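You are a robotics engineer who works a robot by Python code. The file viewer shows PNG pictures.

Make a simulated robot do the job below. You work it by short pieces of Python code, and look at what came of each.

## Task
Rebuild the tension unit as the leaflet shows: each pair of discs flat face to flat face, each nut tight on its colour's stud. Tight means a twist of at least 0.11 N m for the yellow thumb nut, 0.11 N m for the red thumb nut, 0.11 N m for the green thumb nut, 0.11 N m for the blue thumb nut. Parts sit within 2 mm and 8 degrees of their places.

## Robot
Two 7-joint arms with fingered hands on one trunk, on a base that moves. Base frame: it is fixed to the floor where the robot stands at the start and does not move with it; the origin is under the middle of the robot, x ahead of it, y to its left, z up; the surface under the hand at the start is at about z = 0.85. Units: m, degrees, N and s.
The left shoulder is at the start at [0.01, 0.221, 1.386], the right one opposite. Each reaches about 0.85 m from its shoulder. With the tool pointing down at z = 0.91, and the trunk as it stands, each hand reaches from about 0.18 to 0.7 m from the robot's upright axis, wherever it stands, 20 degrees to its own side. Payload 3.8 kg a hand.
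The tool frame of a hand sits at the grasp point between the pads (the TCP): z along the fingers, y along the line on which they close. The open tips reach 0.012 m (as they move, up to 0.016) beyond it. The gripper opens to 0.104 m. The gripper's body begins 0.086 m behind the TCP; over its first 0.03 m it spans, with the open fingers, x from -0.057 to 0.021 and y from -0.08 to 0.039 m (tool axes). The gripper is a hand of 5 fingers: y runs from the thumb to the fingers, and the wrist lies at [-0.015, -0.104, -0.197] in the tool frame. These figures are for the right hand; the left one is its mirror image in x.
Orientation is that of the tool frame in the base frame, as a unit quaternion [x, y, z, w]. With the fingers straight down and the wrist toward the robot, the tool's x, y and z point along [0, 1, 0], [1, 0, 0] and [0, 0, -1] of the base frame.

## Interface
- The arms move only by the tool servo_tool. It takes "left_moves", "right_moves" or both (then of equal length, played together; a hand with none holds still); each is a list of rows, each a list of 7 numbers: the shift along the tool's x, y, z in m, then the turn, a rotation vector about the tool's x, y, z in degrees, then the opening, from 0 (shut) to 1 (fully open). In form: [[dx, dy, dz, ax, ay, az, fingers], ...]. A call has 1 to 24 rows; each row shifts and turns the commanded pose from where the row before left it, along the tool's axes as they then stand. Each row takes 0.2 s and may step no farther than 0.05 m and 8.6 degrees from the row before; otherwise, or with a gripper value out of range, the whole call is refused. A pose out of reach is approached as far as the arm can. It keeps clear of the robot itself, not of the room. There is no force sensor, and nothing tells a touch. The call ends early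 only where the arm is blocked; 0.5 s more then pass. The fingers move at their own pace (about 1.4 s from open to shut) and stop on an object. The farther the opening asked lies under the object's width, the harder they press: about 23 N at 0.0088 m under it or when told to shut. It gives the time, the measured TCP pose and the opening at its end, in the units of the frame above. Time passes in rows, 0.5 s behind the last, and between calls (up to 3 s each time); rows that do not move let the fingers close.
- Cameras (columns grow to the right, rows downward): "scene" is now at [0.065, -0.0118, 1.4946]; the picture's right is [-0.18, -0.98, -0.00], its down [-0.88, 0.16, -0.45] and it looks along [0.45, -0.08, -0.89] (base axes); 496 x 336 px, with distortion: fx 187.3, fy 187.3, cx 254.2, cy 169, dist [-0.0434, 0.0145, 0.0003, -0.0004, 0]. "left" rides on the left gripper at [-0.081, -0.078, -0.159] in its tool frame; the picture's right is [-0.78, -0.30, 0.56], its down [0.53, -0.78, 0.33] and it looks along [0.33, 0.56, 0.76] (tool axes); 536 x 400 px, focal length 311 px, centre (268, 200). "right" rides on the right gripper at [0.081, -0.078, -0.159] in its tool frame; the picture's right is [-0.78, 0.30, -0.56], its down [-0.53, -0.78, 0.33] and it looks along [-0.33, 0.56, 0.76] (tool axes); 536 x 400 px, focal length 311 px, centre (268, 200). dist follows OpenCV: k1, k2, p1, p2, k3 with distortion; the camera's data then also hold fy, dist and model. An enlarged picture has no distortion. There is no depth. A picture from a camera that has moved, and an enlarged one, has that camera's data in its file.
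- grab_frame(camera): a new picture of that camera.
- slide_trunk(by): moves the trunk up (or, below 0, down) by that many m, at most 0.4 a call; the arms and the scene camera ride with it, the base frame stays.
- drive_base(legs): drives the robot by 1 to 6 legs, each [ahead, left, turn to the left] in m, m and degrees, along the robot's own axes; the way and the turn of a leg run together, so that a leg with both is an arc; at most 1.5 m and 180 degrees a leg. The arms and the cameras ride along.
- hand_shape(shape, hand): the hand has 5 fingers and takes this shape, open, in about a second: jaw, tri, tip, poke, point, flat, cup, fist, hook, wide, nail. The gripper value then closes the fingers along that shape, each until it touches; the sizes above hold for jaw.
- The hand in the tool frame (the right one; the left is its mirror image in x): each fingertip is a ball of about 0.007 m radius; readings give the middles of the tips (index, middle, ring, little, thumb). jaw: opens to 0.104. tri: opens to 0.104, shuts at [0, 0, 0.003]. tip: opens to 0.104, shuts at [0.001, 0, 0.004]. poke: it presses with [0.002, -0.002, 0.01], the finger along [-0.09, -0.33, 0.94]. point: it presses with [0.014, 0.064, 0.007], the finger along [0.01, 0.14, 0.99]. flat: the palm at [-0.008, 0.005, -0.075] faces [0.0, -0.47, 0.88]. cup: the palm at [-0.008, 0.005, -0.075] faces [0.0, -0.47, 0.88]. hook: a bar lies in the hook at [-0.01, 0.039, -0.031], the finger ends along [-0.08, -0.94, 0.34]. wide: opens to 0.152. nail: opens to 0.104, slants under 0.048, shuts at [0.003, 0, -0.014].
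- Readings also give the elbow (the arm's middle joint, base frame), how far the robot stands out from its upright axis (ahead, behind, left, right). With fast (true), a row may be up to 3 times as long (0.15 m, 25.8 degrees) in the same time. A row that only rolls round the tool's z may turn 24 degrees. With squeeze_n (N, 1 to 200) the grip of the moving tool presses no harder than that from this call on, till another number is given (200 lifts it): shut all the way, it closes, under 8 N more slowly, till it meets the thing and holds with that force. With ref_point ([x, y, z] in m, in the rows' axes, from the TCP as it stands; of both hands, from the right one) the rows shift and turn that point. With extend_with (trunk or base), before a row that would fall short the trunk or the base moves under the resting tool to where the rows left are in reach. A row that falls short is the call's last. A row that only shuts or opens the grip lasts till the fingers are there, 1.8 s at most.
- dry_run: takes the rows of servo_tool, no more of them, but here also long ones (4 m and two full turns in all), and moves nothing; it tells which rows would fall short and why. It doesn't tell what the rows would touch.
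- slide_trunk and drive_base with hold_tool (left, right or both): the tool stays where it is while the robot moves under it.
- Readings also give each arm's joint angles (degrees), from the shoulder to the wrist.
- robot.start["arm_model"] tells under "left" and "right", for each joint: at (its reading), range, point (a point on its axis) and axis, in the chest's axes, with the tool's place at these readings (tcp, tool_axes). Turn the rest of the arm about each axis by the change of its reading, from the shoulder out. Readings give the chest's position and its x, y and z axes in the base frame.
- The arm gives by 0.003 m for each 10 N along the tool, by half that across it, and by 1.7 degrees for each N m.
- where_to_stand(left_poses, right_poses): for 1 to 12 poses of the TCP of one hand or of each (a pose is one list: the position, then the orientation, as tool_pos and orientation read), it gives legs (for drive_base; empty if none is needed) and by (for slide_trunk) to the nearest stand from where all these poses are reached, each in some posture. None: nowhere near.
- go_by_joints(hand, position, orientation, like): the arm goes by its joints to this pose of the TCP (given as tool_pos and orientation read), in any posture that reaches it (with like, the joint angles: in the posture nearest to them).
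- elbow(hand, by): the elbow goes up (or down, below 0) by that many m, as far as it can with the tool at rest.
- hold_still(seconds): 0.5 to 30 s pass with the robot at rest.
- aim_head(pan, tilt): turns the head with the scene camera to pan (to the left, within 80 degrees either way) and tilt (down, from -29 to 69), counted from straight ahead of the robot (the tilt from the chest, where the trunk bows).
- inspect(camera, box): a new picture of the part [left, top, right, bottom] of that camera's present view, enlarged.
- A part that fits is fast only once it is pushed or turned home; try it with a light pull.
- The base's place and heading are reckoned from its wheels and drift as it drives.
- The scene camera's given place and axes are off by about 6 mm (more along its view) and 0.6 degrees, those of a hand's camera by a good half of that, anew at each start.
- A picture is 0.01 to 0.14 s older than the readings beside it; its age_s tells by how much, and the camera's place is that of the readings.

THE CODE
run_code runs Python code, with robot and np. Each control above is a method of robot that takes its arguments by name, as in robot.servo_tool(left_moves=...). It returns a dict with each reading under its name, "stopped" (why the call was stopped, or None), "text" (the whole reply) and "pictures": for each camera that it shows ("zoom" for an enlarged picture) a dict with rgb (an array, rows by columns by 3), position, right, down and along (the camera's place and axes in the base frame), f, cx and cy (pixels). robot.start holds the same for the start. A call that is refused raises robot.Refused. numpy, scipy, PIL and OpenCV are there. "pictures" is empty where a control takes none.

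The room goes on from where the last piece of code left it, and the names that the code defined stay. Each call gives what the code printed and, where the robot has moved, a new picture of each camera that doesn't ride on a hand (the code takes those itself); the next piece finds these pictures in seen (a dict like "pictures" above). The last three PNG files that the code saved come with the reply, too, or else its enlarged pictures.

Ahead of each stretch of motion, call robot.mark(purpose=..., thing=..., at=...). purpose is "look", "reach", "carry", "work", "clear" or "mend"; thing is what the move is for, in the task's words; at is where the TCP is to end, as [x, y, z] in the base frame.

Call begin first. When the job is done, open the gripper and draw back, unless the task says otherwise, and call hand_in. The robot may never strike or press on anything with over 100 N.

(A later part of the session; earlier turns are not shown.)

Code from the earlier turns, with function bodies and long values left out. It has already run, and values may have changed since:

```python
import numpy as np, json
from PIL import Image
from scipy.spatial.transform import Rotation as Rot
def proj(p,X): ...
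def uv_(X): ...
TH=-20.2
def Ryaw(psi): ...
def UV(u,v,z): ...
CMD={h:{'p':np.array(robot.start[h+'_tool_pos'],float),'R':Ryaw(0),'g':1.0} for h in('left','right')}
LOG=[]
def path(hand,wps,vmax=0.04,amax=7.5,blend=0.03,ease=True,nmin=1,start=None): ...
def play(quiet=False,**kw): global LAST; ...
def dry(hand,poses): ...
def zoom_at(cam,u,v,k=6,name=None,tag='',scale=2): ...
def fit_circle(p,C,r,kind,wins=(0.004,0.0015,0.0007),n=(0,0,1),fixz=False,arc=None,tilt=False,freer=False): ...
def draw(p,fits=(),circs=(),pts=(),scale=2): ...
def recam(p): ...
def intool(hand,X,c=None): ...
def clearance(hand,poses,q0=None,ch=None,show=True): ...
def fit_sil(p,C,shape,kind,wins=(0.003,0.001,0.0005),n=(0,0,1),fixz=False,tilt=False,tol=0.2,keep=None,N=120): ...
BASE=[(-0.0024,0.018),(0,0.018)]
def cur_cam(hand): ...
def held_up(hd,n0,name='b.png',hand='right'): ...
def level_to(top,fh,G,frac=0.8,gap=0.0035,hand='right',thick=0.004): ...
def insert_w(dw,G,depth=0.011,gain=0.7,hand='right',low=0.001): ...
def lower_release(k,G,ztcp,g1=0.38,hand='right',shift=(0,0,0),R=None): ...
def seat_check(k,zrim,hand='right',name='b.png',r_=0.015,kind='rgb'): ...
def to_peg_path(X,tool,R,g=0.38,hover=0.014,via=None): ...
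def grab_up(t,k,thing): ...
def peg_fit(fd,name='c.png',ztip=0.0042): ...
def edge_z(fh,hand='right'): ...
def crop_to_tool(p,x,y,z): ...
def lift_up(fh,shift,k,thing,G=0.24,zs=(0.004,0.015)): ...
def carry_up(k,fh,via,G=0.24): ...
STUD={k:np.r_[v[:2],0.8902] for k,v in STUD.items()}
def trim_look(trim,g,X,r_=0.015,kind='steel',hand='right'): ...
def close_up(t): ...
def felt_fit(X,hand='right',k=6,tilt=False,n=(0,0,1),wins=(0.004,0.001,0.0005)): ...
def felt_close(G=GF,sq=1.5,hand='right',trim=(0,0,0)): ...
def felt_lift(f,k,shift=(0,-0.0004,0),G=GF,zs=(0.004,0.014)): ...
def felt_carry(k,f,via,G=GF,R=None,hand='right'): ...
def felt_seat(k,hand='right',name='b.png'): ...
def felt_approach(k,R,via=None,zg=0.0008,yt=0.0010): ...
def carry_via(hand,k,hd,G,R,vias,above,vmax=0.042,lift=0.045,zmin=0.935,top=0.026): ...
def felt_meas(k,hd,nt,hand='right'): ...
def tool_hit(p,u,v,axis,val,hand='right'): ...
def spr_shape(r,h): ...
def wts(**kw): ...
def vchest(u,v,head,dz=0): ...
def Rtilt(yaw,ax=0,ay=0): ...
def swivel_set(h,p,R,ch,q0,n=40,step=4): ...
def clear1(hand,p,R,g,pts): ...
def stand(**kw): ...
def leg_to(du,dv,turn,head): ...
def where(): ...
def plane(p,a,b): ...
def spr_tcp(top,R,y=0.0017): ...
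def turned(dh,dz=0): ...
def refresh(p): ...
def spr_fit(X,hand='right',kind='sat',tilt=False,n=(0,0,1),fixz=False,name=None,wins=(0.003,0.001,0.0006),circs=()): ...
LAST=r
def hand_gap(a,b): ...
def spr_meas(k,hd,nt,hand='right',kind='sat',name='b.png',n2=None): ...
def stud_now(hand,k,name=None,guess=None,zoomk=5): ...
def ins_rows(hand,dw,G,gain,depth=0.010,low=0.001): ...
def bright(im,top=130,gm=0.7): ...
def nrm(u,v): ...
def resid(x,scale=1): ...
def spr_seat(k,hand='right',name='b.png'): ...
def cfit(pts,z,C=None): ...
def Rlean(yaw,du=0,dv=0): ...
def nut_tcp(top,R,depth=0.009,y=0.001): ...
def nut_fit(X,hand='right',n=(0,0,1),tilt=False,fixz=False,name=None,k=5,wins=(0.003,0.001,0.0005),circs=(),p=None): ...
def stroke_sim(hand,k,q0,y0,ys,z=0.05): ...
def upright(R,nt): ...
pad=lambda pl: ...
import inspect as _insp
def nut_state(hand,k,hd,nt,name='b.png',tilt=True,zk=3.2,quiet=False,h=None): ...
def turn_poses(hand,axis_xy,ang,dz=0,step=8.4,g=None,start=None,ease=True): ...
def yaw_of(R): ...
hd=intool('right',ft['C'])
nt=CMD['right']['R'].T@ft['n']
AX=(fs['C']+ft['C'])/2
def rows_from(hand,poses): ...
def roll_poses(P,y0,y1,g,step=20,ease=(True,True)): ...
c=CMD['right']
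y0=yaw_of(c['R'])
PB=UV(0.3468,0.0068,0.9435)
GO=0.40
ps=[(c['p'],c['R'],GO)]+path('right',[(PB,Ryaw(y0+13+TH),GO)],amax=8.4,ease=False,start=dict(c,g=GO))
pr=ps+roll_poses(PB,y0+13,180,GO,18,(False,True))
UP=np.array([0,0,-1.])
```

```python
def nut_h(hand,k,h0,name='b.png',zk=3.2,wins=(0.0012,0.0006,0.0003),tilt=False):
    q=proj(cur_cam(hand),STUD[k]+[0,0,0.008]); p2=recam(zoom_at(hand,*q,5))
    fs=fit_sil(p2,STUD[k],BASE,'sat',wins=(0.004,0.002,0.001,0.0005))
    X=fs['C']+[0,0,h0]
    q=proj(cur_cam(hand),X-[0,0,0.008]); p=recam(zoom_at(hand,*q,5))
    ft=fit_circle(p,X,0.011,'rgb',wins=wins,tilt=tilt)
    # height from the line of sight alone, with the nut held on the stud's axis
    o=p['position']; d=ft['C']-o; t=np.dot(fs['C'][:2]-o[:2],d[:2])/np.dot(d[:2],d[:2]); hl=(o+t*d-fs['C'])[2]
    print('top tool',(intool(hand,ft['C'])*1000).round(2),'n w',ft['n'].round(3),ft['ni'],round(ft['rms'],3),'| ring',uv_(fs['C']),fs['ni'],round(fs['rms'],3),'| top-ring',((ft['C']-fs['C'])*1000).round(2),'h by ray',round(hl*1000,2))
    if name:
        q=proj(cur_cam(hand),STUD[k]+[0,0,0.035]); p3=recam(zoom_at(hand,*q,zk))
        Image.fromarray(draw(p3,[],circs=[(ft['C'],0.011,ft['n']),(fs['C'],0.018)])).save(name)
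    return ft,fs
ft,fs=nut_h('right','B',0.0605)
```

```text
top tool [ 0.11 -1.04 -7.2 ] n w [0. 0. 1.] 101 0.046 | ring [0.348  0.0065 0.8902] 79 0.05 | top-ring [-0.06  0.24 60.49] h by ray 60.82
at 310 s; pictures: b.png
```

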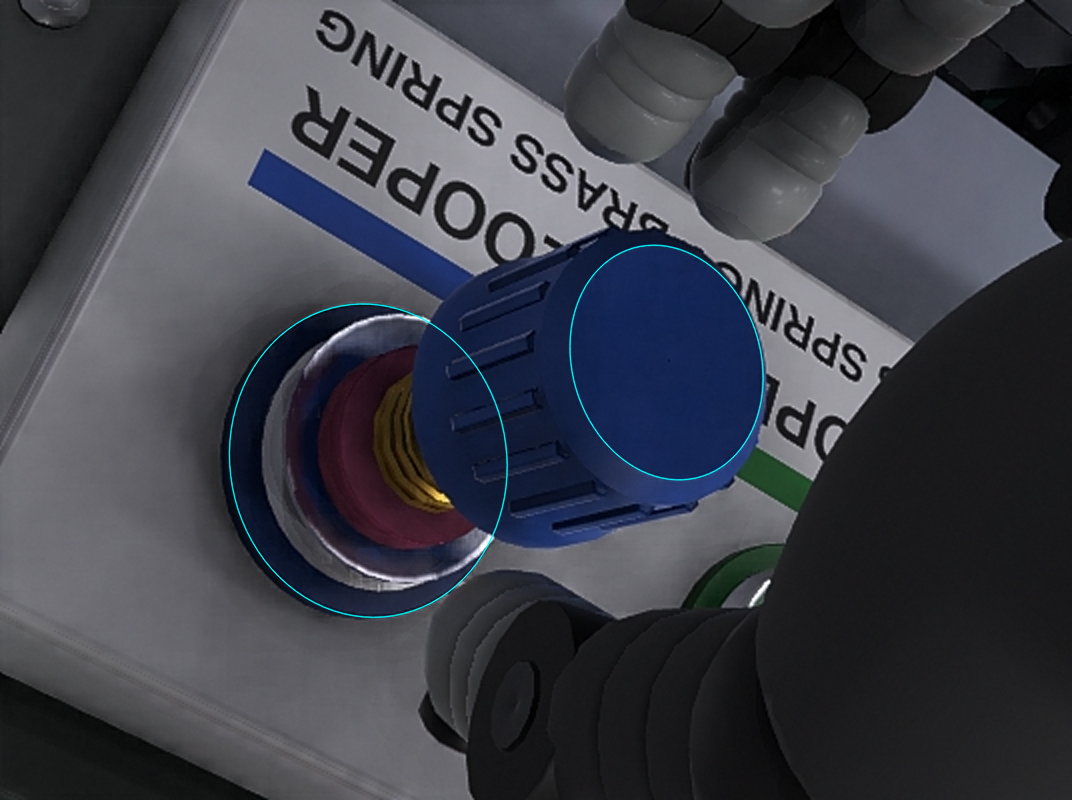

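```python
GS=0.0
def stroke(hand,y0,y1,sq=8,step=16,P=None):
    c=CMD[hand]; P=c['p'] if P is None else P
    ps=[(P,c['R'],GS)]+roll_poses(P,y0,y1,GS,step)
    return play(**{hand:ps},squeeze_n=sq)
def back(hand,y0,y1,P,step=18):
    c=CMD[hand]; ps=[(c['p'],c['R'],GO)]
    s=np.sign(y1-y0); ps+=[(np.array(P,float),Ryaw(y0+7*s+TH),GO)]+roll_poses(P,y0+7*s,y1,GO,step,(False,True))
    return play(**{hand:ps})
ps=[(PB,CMD['right']['R'],GS)]+roll_poses(PB,180,-80,GS,16); print(len(ps)); dry('right',ps)
r=stroke('right',180,-80)
ft,fs=nut_h('right','B',0.060)
```

```text
20
every row is in reach
right fingertips at the last pose, as now bent (base frame): [[0.332, -0.142, 0.94], [0.316, -0.139, 0.941], [0.305, -0.102, 0.999], [0.294, -0.098, 1.006], [0.334, -0.084, 0.941]]
right t 315.6 stop None uvz [0.3479 0.0056 0.944 ] err mm [ 1.1 -1.2  0.5] rot [-0.14 -0.33 -0.01] w 0.0208 elbow [ 0.0249 -0.0433  1.101 ] q [8.8, 9.5, -39.1, 101.2, -24.5, -110.5, 97.9]
top tool [ 0.52 -0.75 -6.69] n w [0. 0. 1.] 117 0.031 | ring [0.347  0.0076 0.8902] 78 0.049 | top-ring [ 0.18  0.02 59.97] h by ray 59.75
at 316 s; pictures: scene, b.png
```

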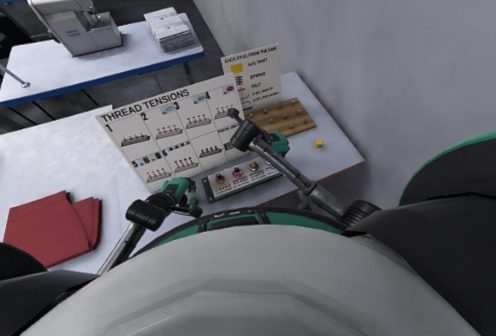

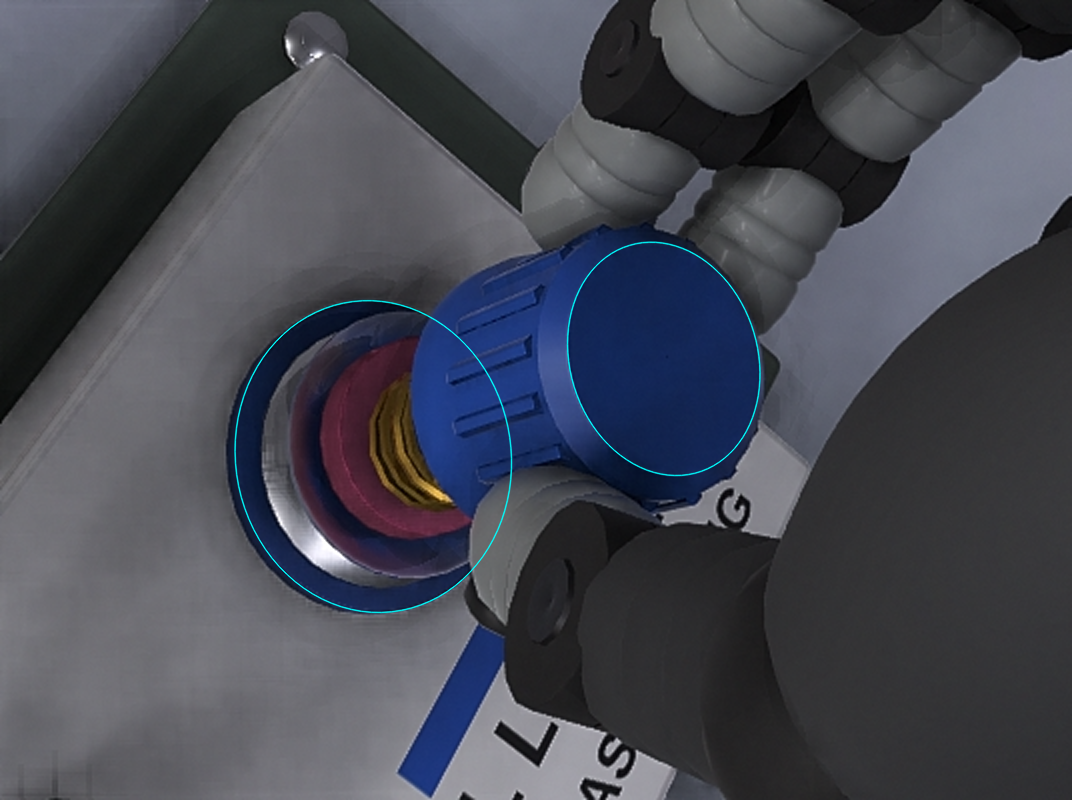

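```python
from scipy.ndimage import map_coordinates, gaussian_filter1d
def rib_phase(hand,ft,show=None,N=18):
    p=ft['pic']; C=ft['C']; o=p['position']; a0=np.degrees(np.arctan2(o[1]-C[1],o[0]-C[0]))
    sg=1 if hand=='right' else -1
    A=a0+np.arange(-70,70.1,0.5); Z=np.linspace(0.005,0.013,12)
    X=np.array([[C+[0.0135*np.cos(np.radians(a)),0.0135*np.sin(np.radians(a)),-z] for a in A] for z in Z])
    q=np.array([proj(p,x) for x in X.reshape(-1,3)]).reshape(len(Z),len(A),2)
    im=p['rgb'].astype(float)
    I=np.stack([map_coordinates(im[...,c_],[q[...,1]-0.5,q[...,0]-0.5],order=1) for c_ in range(3)],-1)
    sat=(I.max(-1)-I.min(-1))/(I.max(-1)+1); m=(sat>0.35).mean(0)>0.9
    m=gaussian_filter1d(m.astype(float),4)>0.97
    Y=np.log(I.sum(-1)+10).mean(0); E=np.abs(Y-gaussian_filter1d(Y,6)); w=m*np.cos(np.radians(A-a0))**2
    E=np.minimum(E,np.percentile(E[m],90)) if m.any() else E
    F=((E-(E*w).sum()/max(w.sum(),1e-9))*w*np.exp(1j*np.radians(A)*N)).sum()/max((E*w).sum(),1e-9)
    ph=(np.degrees(np.angle(F))/N)%(360/N)
    if show: Image.fromarray(I.clip(0,255).astype(np.uint8)).resize((len(A)*4,len(Z)*10)).save(show)
    return ph,abs(F)   # phase of the ribs in the base frame
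HB=[]
def log_nut(hand,k,h0,name='b.png'):
    ft,fs=nut_h(hand,k,h0,name); ph,s=rib_phase(hand,ft); y=yaw_of(CMD[hand]['R'])
    h=(ft['C']-fs['C'])[2]; HB.append((k,y,h,ph,s,ft,fs)); print(k,'yaw',round(y),'h',round(h*1000,2),'rib',round(ph,1),'strength',round(s,2))
    return h,ph,ft,fs
h,ph,ft,fs=log_nut('right','B',0.060)
rib_phase('right',ft,'c.png')
for i in range(2):
    PB=UV(0.3473,0.007,0.8902+h-0.007)
    back('right',-80,180,PB)
    r=stroke('right',180,-80)
    h0,ph0=h,ph
    h,ph,ft,fs=log_nut('right','B',h-0.0005)
    print('   drop',round((h0-h)*1000,2),'rib slip',round((ph-ph0+260+10)%20-10,1))
    if r['stopped'] or h0-h<0.0004 or abs((ph-ph0+260+10)%20-10)>4: break
```

```text
top tool [ 0.52 -0.75 -6.69] n w [0. 0. 1.] 117 0.03 | ring [0.347  0.0076 0.8902] 76 0.044 | top-ring [ 0.17  0.01 59.95] h by ray 59.75
B yaw -80 h 59.95 rib 14.2 strength 0.37
right t 320.4 stop None uvz [0.3472 0.0087 0.9418] err mm [-0.1  1.7 -1.4] rot [0.12 0.23 0.09] w 0.0427 elbow [ 0.1782 -0.1348  1.235 ] q [57.3, 22.2, -81.2, 67.8, 84.0, -106.1, -145.4]
right t 325.7 stop None uvz [0.3474 0.0082 0.9427] err mm [ 0.1  1.2 -0.5] rot [ 0.11 -0.01 -0.24] w 0.0202 elbow [ 0.0268 -0.0499  1.1051] q [10.2, 10.6, -40.7, 100.7, -22.2, -111.1, 99.7]
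top tool [ 0.4   0.41 -6.35] n w [0. 0. 1.] 114 0.03 | ring [0.3479 0.0067 0.8903] 79 0.052 | top-ring [-0.09  0.05 59.18] h by ray 59.24
B yaw -80 h 59.18 rib 7.0 strength 0.42
   drop 0.78 rib slip -7.2
at 326 s; pictures: scene, c.png, b.png
```

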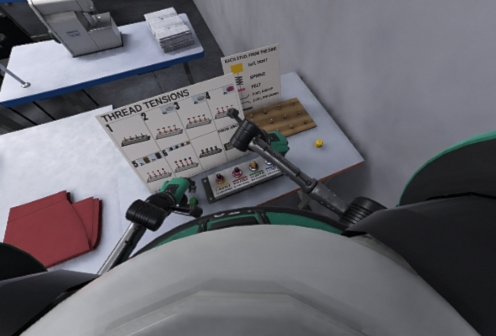

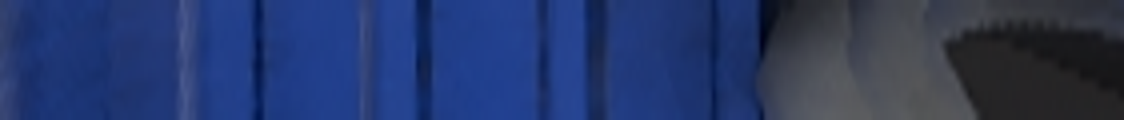

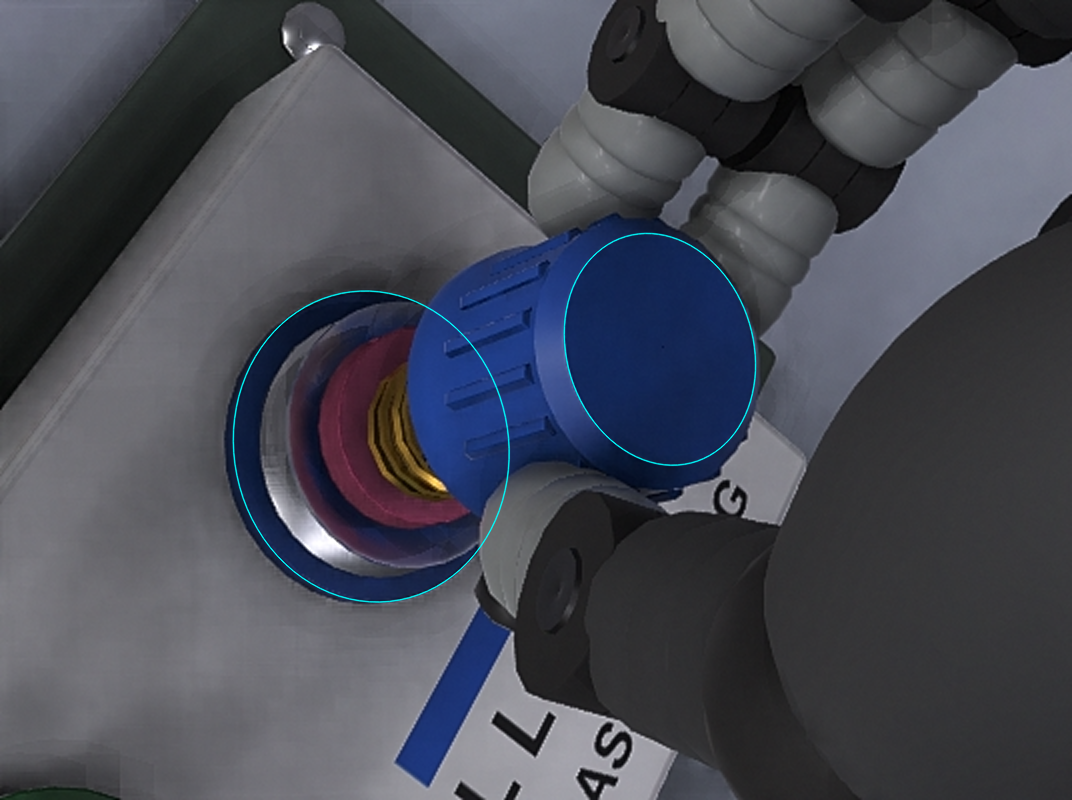

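```python
src=_insp.getsource(rib_phase).replace('0.0135','0.0130').replace('N=18','N=16'); exec(src)
for e in HB: print([tuple(np.round(rib_phase('right',e[5],N=N),2)) for N in (15,16,17,18)])
rib_phase('right',HB[-1][5],'c.png')
```

```text
[(np.float64(11.59), np.float64(0.41)), (np.float64(12.42), np.float64(0.43)), (np.float64(13.24), np.float64(0.41)), (np.float64(14.02), np.float64(0.37))]
[(np.float64(3.92), np.float64(0.39)), (np.float64(4.64), np.float64(0.45)), (np.float64(5.38), np.float64(0.45)), (np.float64(6.16), np.float64(0.39))]
at 326 s; pictures: c.png
```

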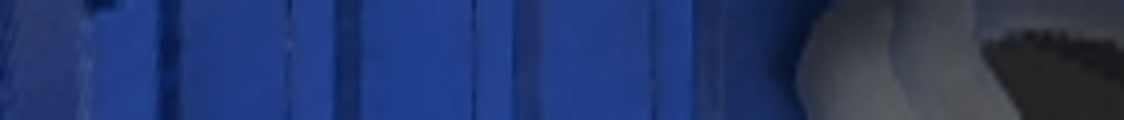

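```python
ph=rib_phase('right',ft)[0]
def wrapr(x): return (x+11.25)%22.5-11.25
ycur=-80
for i in range(3):
    PB=UV(0.3475,0.007,0.8902+h-0.007)
    back('right',ycur,185,PB)
    r=stroke('right',185,-85); ycur=-85
    h0,ph0=h,ph
    h,ph,ft,fs=log_nut('right','B',h-0.0005)
    print('   drop',round((h0-h)*1000,2),'rib slip',round(wrapr(ph-ph0+270),1))
    if r['stopped'] or h0-h<0.0005: break
```

```text
right t 330.8 stop None uvz [0.3487 0.0075 0.9423] err mm [ 1.2  0.5 -0.1] rot [ 0.02  0.16 -0.24] w 0.0412 elbow [ 0.1817 -0.1292  1.2419] q [58.6, 21.5, -83.9, 67.9, 83.6, -106.2, -148.9]
right t 336.2 stop None uvz [0.3456 0.0082 0.942 ] err mm [-1.9  1.2 -0.4] rot [-0.29 -0.42 -0.09] w 0.02 elbow [ 0.0377 -0.0495  1.1032] q [11.7, 10.2, -41.3, 99.0, -21.1, -113.6, 104.3]
top tool [ 0.94 -0.28 -6.12] n w [0. 0. 1.] 118 0.029 | ring [0.3481 0.0075 0.89  ] 78 0.05 | top-ring [ 0.26 -0.22 58.53] h by ray 58.35
B yaw -85 h 58.53 rib 2.3 strength 0.38
   drop 0.65 rib slip -2.3
right t 341.4 stop None uvz [0.3486 0.0062 0.9412] err mm [ 1.1 -0.8 -0.5] rot [-0.07  0.09 -0.33] w 0.0411 elbow [ 0.1821 -0.1294  1.2449] q [59.4, 21.9, -85.2, 68.2, 84.8, -105.5, -148.6]
right t 346.6 stop None uvz [0.3485 0.0073 0.9417] err mm [1.  0.3 0. ] rot [-0.13 -0.1  -0.54] w 0.0179 elbow [ 0.0431 -0.0543  1.109 ] q [13.5, 11.4, -42.9, 98.4, -18.4, -114.5, 106.3]
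top tool [-0.86 -0.57 -5.29] n w [0. 0. 1.] 118 0.029 | ring [0.3466 0.0076 0.8893] 79 0.051 | top-ring [-0.05 -0.05 57.69] h by ray 57.78
B yaw -85 h 57.69 rib 13.6 strength 0.43
   drop 0.84 rib slip -11.2
right t 351.6 stop None uvz [0.348  0.0078 0.9404] err mm [ 0.5  0.8 -0.5] rot [0.02 0.16 0.09] w 0.0412 elbow [ 0.1868 -0.1322  1.2469] q [60.4, 21.7, -87.3, 67.8, 86.1, -104.4, -149.1]
right t 357.2 stop None uvz [0.3476 0.0073 0.9415] err mm [0.1 0.3 0.6] rot [-0.16 -0.33  0.03] w 0.0183 elbow [ 0.0477 -0.0645  1.1129] q [14.6, 13.0, -44.8, 98.5, -15.8, -114.4, 108.1]
top tool [-0.55 -0.3  -6.37] n w [0. 0. 1.] 115 0.027 | ring [0.3468 0.0073 0.8903] 80 0.049 | top-ring [ 0.1  -0.05 56.96] h by ray 56.88
B yaw -85 h 56.96 rib 10.1 strength 0.48
   drop 0.73 rib slip -3.5
at 357 s; pictures: scene, b.png
```

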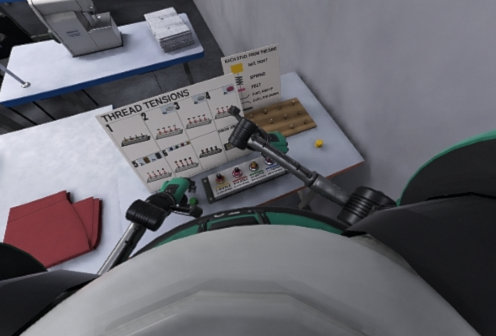

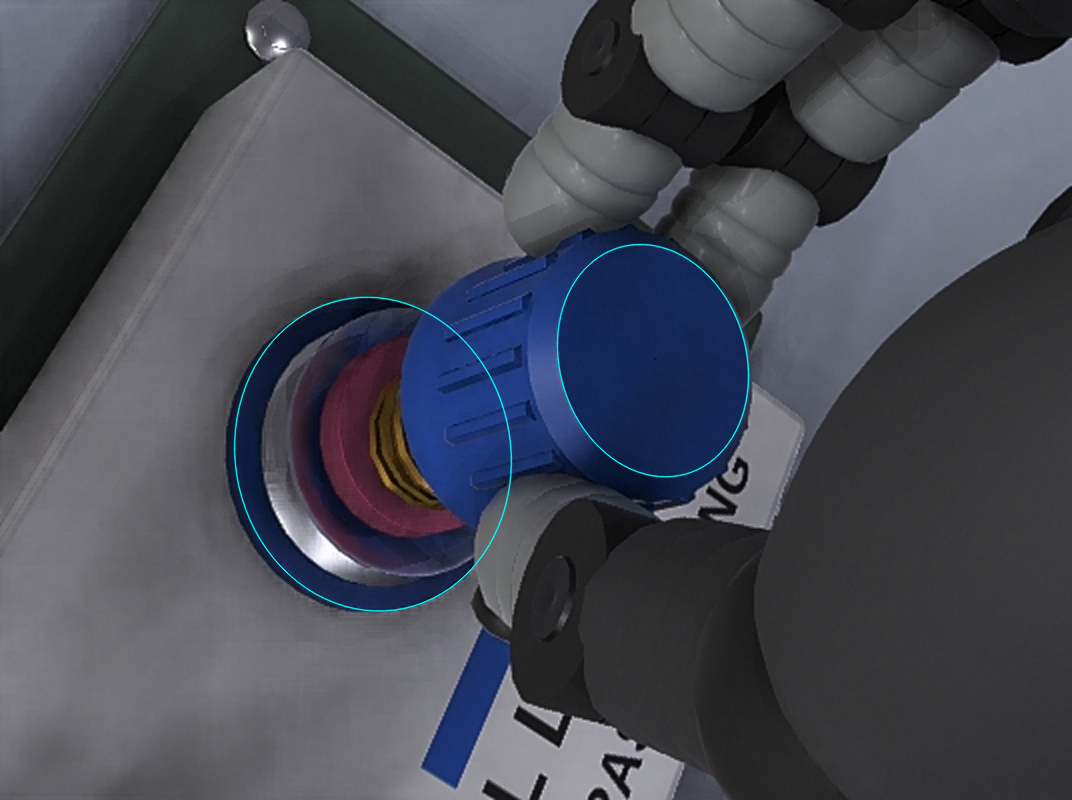

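```python
PB=UV(0.3472,0.0072,0.8902+h-0.0072)
back('right',ycur,185,PB)
h,ph,ft,fs=log_nut('right','B',h,name='a.png')
y=185
for i in range(3):
    c=CMD['right']
    ps=([(PB,c['R'],GS)] if i==0 else [])+roll_poses(PB,y,y-90,GS,16); y-=90
    r=play(right=ps,squeeze_n=15)
    h0,ph0=h,ph
    h,ph,ft,fs=log_nut('right','B',h-0.0002,name='bcd'[i]+'.png')
    sl=wrapr(ph-ph0+90); print('   drop',round((h0-h)*1000,2),'rib slip',round(sl,1))
    if r['stopped'] or abs(sl)>5: break
ycur=y
```

```text
right t 362.3 stop None uvz [0.3475 0.0066 0.9399] err mm [ 0.3 -0.6 -0.1] rot [-0.02 -0.16  0.18] w 0.0415 elbow [ 0.1899 -0.1321  1.2545] q [61.6, 22.0, -89.2, 68.5, 87.5, -103.1, -148.9]
top tool [ 0.07 -0.44 -7.52] n w [0. 0. 1.] 92 0.034 | ring [0.3473 0.007  0.8902] 82 0.061 | top-ring [ 0.36  0.09 57.24] h by ray 57.13
B yaw 185 h 57.24 rib 8.8 strength 0.34
right t 365.7 stop None uvz [0.3487 0.008  0.94  ] err mm [1.5 0.8 0. ] rot [0.14 0.21 0.5 ] w 0.0163 elbow [ 0.0883 -0.2178  1.2359] q [45.4, 45.4, -70.6, 87.5, 98.1, -64.7, -80.8]
top tool [ 1.29 -0.95 -6.67] n w [0. 0. 1.] 104 0.044 | ring [0.3461 0.0061 0.8897] 78 0.05 | top-ring [-0.03  0.09 56.9 ] h by ray 56.93
B yaw 95 h 56.9 rib 6.3 strength 0.38
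   drop 0.34 rib slip -2.5
right t 367.7 stop None uvz [ 0.3503 -0.0007  0.9403] err mm [ 3.1 -7.9  0.3] rot [-0.39 -0.44 -0.33] w 0.011 elbow [-0.0003 -0.2293  1.2086] q [21.6, 52.9, -59.8, 117.0, 15.5, -54.3, 50.9]
top tool [ 2.62  2.6  -2.31] n w [0. 0. 1.] 38 0.09 | ring [0.3525 0.0074 0.8825] 38 0.083 | top-ring [-1.83  3.47 59.8 ] h by ray 54.4
B yaw 5 h 59.8 rib 19.4 strength 0.27
   drop -2.9 rib slip -9.4
at 368 s; pictures: scene, a.png, b.png, c.png
```

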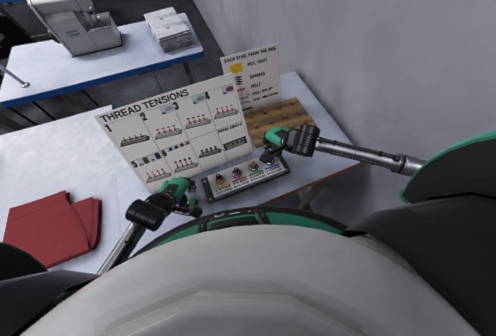

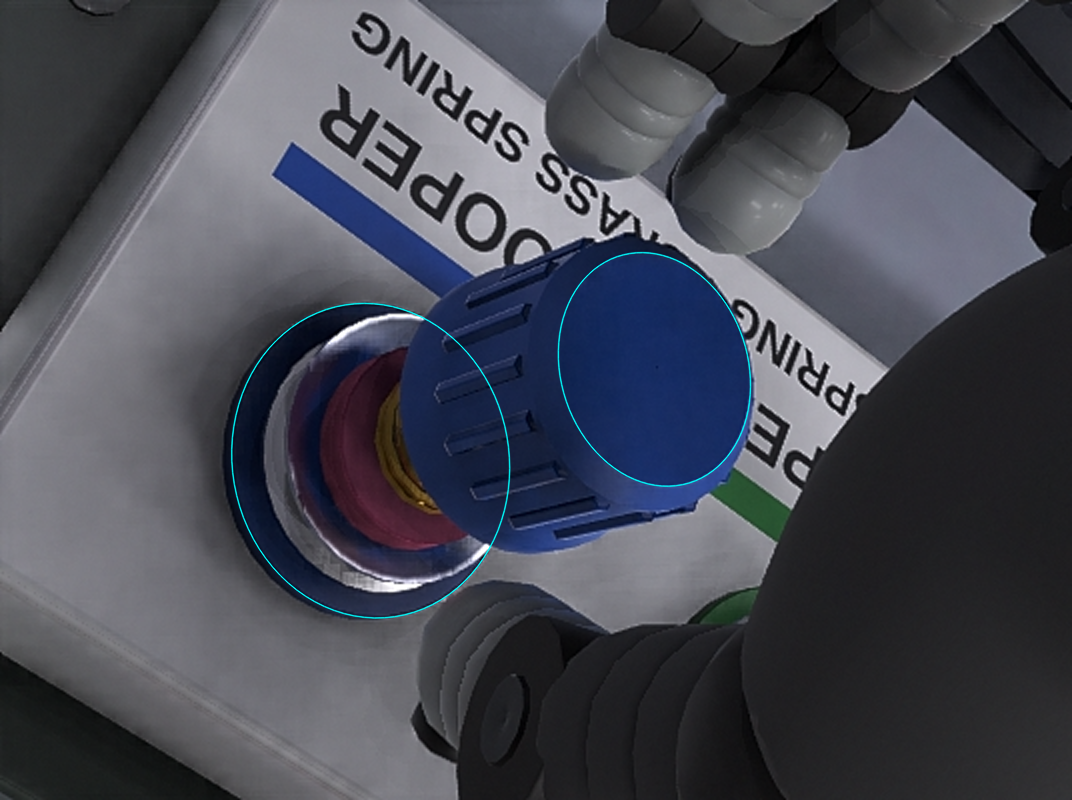

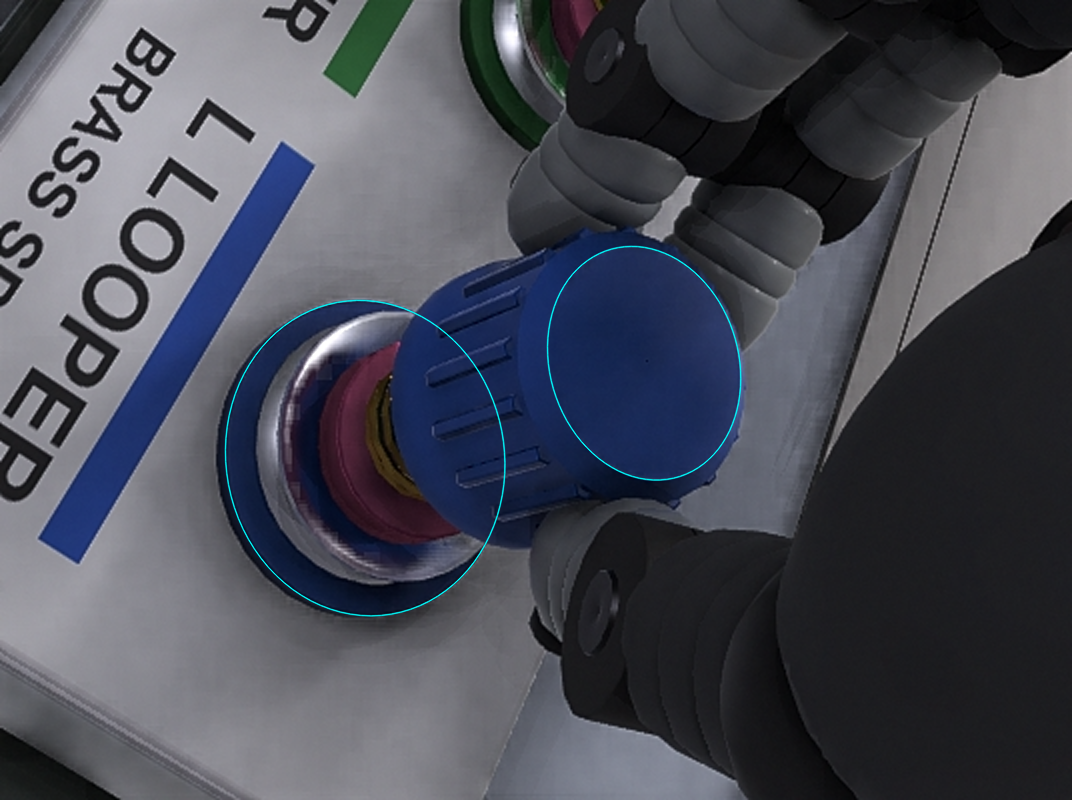

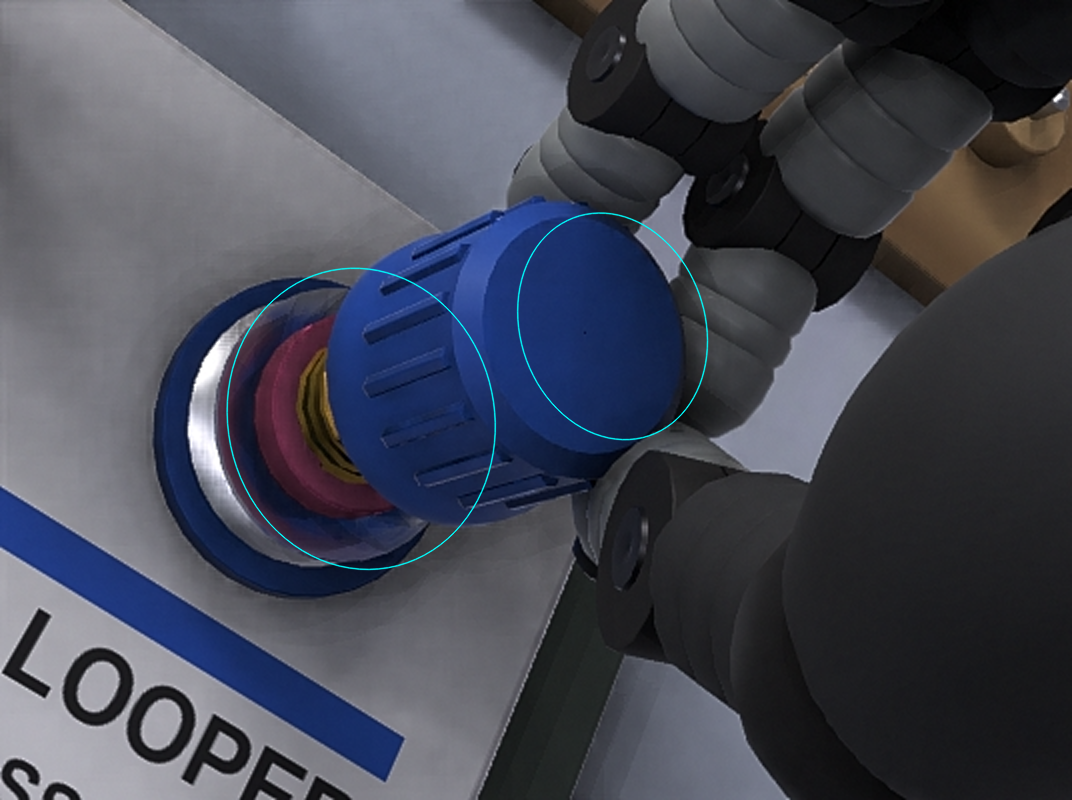

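```python
print(LAST['text'][:1800])
off=UV(0.0031,-0.0079,0.0003)
G0=STUD['B']-off
q=proj(cur_cam('right'),G0+[0,0,0.008]); p2=recam(zoom_at('right',*q,5))
fs=fit_sil(p2,G0,BASE,'sat',wins=(0.004,0.002,0.001,0.0005))
X=fs['C']+[0,0,0.0567]; q=proj(cur_cam('right'),X-[0,0,0.008]); p=recam(zoom_at('right',*q,5))
ft=fit_circle(p,X,0.011,'rgb',wins=(0.0012,0.0006,0.0003),tilt=True)
print(uv_(fs['C']),fs['ni'],(ft['C']-fs['C'])*1000,ft['n'],ft['ni'],intool('right',ft['C'])*1000,rib_phase('right',ft))
Image.fromarray(draw(p,[ft])).save('a.png')
```

```text
time_s: 367.7
left_tool_pos: [0.4081, 0.1891, 0.8963]
left_orientation: [0.925, 0.38, 0.0, 0.0]
left_gripper_width: 0.0389
left_shape: tri
left_fingertips: [[-0.0091, 0.0257, 0.0037], [0.0085, 0.028, 0.0033], [0.025, -0.0071, -0.0553], [0.0371, -0.0082, -0.0624], [0.0002, -0.0273, 0.0024]]
left_joint angles: [-30.5, 30.6, -17.7, 124.7, 1.4, -50.3, 23.4]
left_elbow: [0.1913, 0.5584, 1.1502]
right_tool_pos: [0.3285, -0.1216, 0.9403]
right_orientation: [0.796, 0.605, 0.001, 0.005]
right_gripper_width: 0.011
right_shape: tri
right_fingertips: [[0.0077, 0.015, 0.0037], [-0.0096, 0.0052, 0.0017], [-0.025, -0.005, -0.0661], [-0.0373, -0.0049, -0.0711], [-0.0087, -0.0099, 0.001]]
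right_joint angles: [21.6, 52.9, -59.8, 117.0, 15.5, -54.3, 50.9]
right_elbow: [-0.0795, -0.2151, 1.2086]
right joints allow a turn about the tool's z of: [110.0, -220.0]
trunk travel left (down, up): [-0.456, 0.0]
robot x, y, heading: [0.0749, 0.2048, -32.5]
stands out: [0.439, 0.327, 0.434, 0.515]
chest position: [0.0528, 0.2184, 1.3849]
chest axes: [[0.8415, -0.5403, -0.0012], [0.5403, 0.8415, 0.0014], [0.0003, -0.0018, 1.0]]
head pan, tilt: [-10.2, 62.9]
[0.3439 0.0149 0.8899] 79 [ 0.3013 -0.2753 57.3516] [0.007  0.0083 0.9999] 101 [ 7.7775 -2.2641 -7.3196] (np.float64(19.98723782088159), np.float64(0.36861804113098656))
at 368 s; pictures: a.png
```

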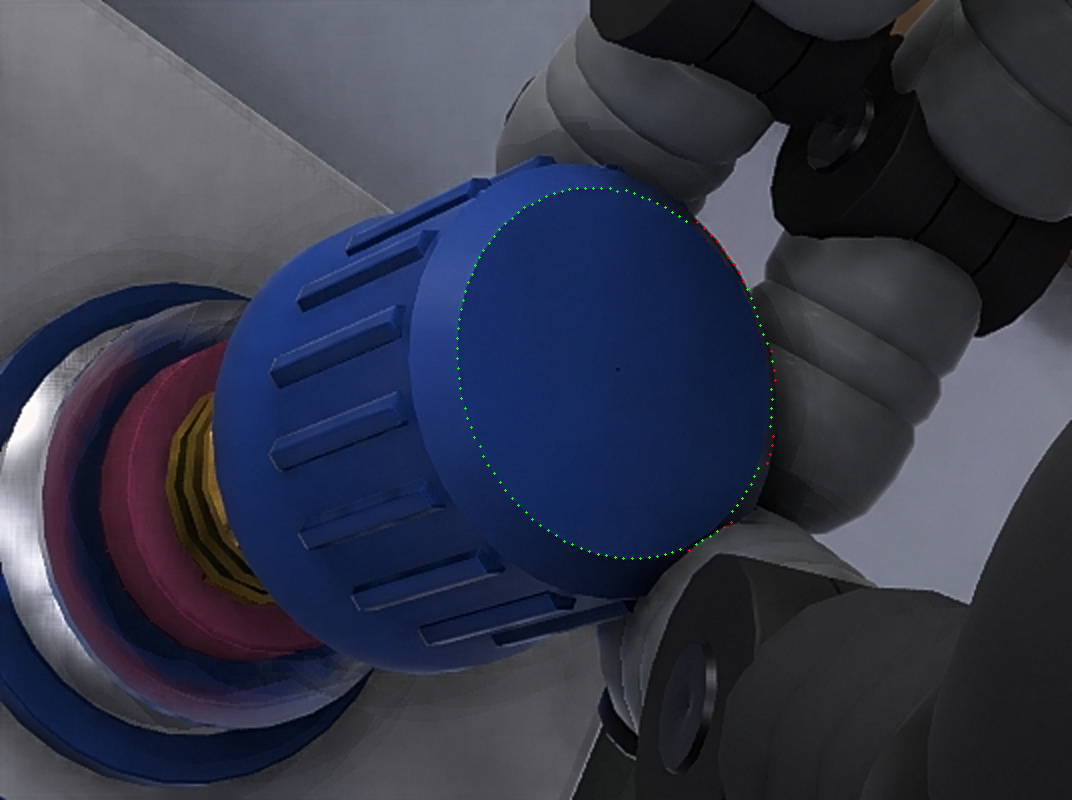

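```python
for c_,r_ in LOG[-18:]:
    T=np.array(r_['right_fingertips'])*1000; print(r_['time_s'],round(yaw_of(c_['right']['R'])),c_['right']['g'],r_['right_gripper_width'],'idx',T[0],'mid',T[1],'th',T[4])
c=CMD['right']
robot.mark(purpose="work",thing="blue thumb nut",at=[float(x) for x in c['p']])
r=play(right=[(c['p'],c['R'],0.36)])
print(np.array(r['right_fingertips'])*1000)
h,ph,ft,fs=log_nut('right','B',0.0567,name='a.png')
```

```text
296.4 120 0.12 0.0181 idx [ 8.3 17.4  4.6] mid [-7.6 18.1  4. ] th [  0.5 -17.8   3.3]
297.8 120 0.12 0.0181 idx [ 8.3 17.4  4.6] mid [-7.6 18.1  4. ] th [  0.5 -17.8   3.3]
299.0 120 0.12 0.0179 idx [ 8.3 17.4  4.6] mid [-8.  17.   4.3] th [  0.2 -18.4   2.9]
301.8 30 0.12 0.0182 idx [ 8.3 17.4  4.6] mid [-8.2 18.2  4.1] th [  0.6 -18.8   2.6]
305.3 -85 0.12 0.0181 idx [ 8.3 17.4  4.6] mid [-8.2 18.2  4.1] th [  0.6 -18.8   2.6]
310.3 180 0.4 0.0423 idx [ 9.1 28.6  4.3] mid [-7.5 27.8  3.7] th [ -0.1 -28.9   2.8]
315.6 -80 0.0 0.0208 idx [ 8.7 14.8  4. ] mid [-8.5 15.6  3.4] th [  1.5 -18.5   2.8]
320.4 180 0.4 0.0427 idx [ 8.8 27.9  3.5] mid [-9.  27.4  2.7] th [ -0.5 -29.5   3.5]
325.7 -80 0.0 0.0202 idx [ 8.4 16.7  3.9] mid [-8.8 15.7  4.1] th [ -1.5 -17.4   2.9]
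330.8 185 0.4 0.0412 idx [ 9.4 28.   3.9] mid [-9.1 27.6  4. ] th [ -0.1 -29.    3.1]
336.2 -85 0.0 0.02 idx [ 7.3 15.9  4.4] mid [-9.2 15.   2.6] th [  0.5 -18.4   3.1]
341.4 185 0.4 0.0411 idx [ 9.  27.7  3.2] mid [-8.2 26.6  4.1] th [  0.4 -27.8   3.2]
346.6 -85 0.0 0.0179 idx [ 8.6 13.7  4.4] mid [-9.2 15.5  3.8] th [ -0.9 -20.3   3.7]
351.6 185 0.4 0.0412 idx [ 9.2 27.9  3.7] mid [-9.3 27.8  4.8] th [ -0.4 -30.    2.6]
357.2 -85 0.0 0.0183 idx [ 9.4 14.8  3.7] mid [-9.2 16.4  4.9] th [ -2.3 -18.3   2.8]
362.3 185 0.4 0.0415 idx [ 8.6 26.9  4.2] mid [-7.8 28.1  3.9] th [  0.6 -28.9   3.1]
365.7 95 0.0 0.0163 idx [ 8.6 13.9  4. ] mid [-8.1 15.5  3.4] th [ -7.1 -17.1   1.8]
367.7 5 0.0 0.011 idx [ 7.7 15.   3.7] mid [-9.6  5.2  1.7] th [-8.7 -9.9  1. ]
right t 368.9 stop None uvz [0.347  0.0071 0.9396] err mm [-0.2 -0.1 -0.4] rot [-0.04 -0.32  0.09] w 0.0389 elbow [ 0.0011 -0.2275  1.2054] q [21.5, 52.3, -60.1, 117.2, 15.5, -54.8, 50.8]
[[  8.2  26.6   3.8]
 [ -8.2  26.    3.5]
 [-24.2  -6.8 -55.3]
 [-37.4  -8.3 -62. ]
 [  0.6 -26.9   2.6]]
top tool [ 0.31  0.03 -7.57] n w [0. 0. 1.] 94 0.035 | ring [0.347  0.0075 0.8902] 74 0.047 | top-ring [ 0.16 -0.08 57.34] h by ray 57.54
B yaw 5 h 57.34 rib 20.2 strength 0.4
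at 369 s; pictures: scene, a.png
```

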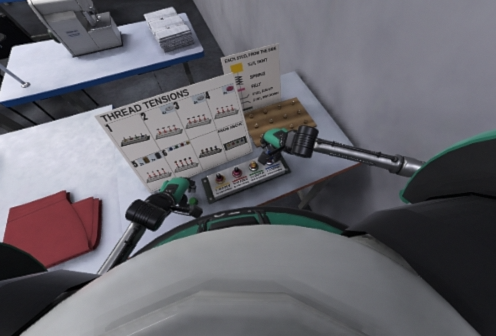

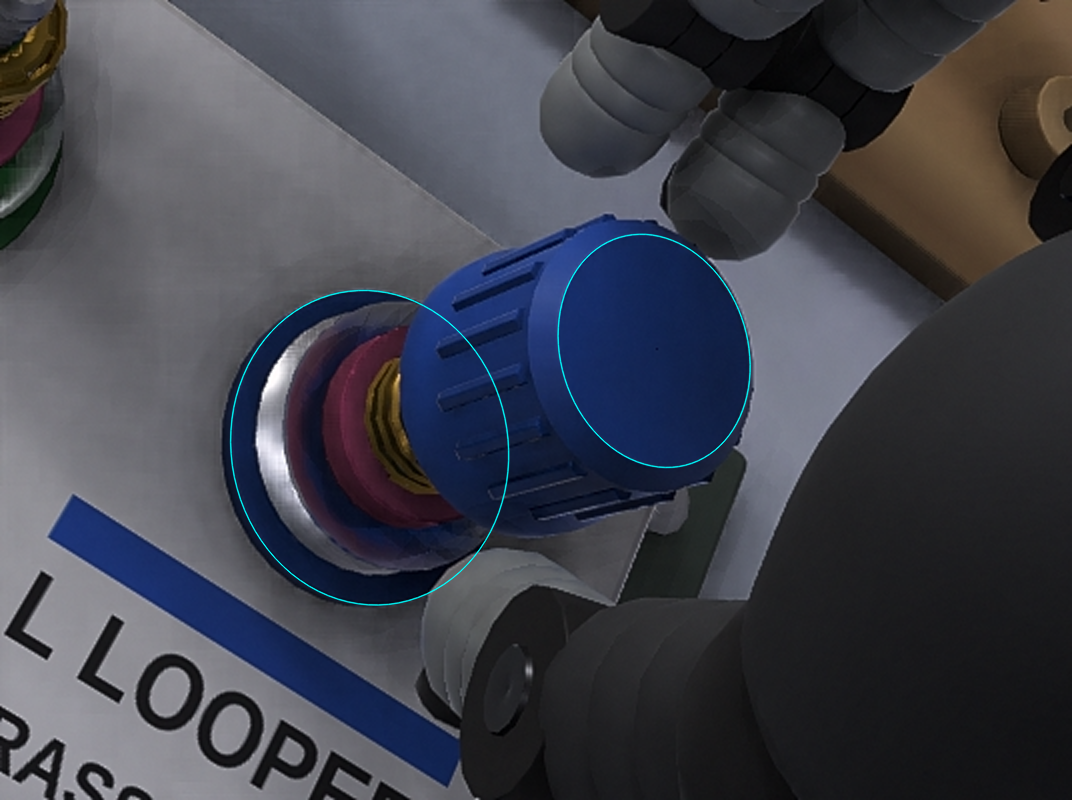

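```python
c=CMD['right']; P=c['p']+c['R']@np.array([0.0015,0,0.001])
def tips(hand):
    T=np.array(LAST[hand+'_fingertips'])*1000; print('   idx',T[0].round(1),'mid',T[1].round(1),'th',T[4].round(1)); return T
r=play(right=[(P,c['R'],0.30),(P,c['R'],GS)],squeeze_n=15); tips('right')
h,ph,ft,fs=log_nut('right','B',0.057,name='a.png')
y=5
for i in range(2):
    r=play(right=[(P,Ryaw(y-5+TH),GS),(P,Ryaw(y-10+TH),GS)]); y-=10; T=tips('right')
    h,ph,ft,fs=log_nut('right','B',0.057,name='bc'[i]+'.png')
    if T[4,0]<-6: break
ycur=y
```

```text
right t 370.8 stop None uvz [0.3476 0.0099 0.9379] err mm [ 0.5  1.2 -1.1] rot [-0.2  -0.3   0.18] w 0.0188 elbow [ 0.0018 -0.2271  1.2033] q [21.4, 52.0, -60.1, 117.1, 15.2, -55.0, 50.8]
   idx [ 8.5 14.4  4.8] mid [-7.7 16.7  4. ] th [  0.5 -18.    2.5]
top tool [-1.92  0.18 -7.75] n w [0. 0. 1.] 102 0.035 | ring [0.3471 0.007  0.8898] 77 0.055 | top-ring [ 0.22 -0.31 56.87] h by ray 57.37
B yaw 5 h 56.87 rib 20.2 strength 0.42
right t 371.7 stop None uvz [0.3474 0.01   0.9383] err mm [ 0.3  1.3 -0.7] rot [ 0.18 -0.29  0.13] w 0.0183 elbow [ 0.0007 -0.2149  1.1884] q [18.9, 48.7, -58.2, 117.5, 9.4, -62.5, 59.8]
   idx [ 9.1 12.7  3.3] mid [-8.1 17.7  4.1] th [ -1.8 -16.    1.8]
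top tool [-2.77  0.25 -8.11] n w [0. 0. 1.] 105 0.024 | ring [0.3471 0.0057 0.89  ] 72 0.05 | top-ring [ 0.04  0.22 57.1 ] h by ray 56.85
B yaw -5 h 57.1 rib 20.7 strength 0.49
right t 372.6 stop None uvz [0.3472 0.0098 0.9381] err mm [ 0.1  1.1 -0.9] rot [ 0.15 -0.05  0.23] w 0.0183 elbow [ 0.0046 -0.2003  1.1768] q [17.0, 44.8, -56.9, 117.4, 4.2, -70.6, 67.6]
   idx [10.4 12.6  4.4] mid [-8.4 17.9  3.1] th [ -3.3 -17.4   2.1]
top tool [-2.34  0.9  -8.25] n w [0. 0. 1.] 108 0.039 | ring [0.3475 0.0062 0.8902] 77 0.042 | top-ring [-0.13  0.08 56.98] h by ray 56.86
B yaw -15 h 56.98 rib 20.5 strength 0.46
at 373 s; pictures: scene, a.png, b.png, c.png
```

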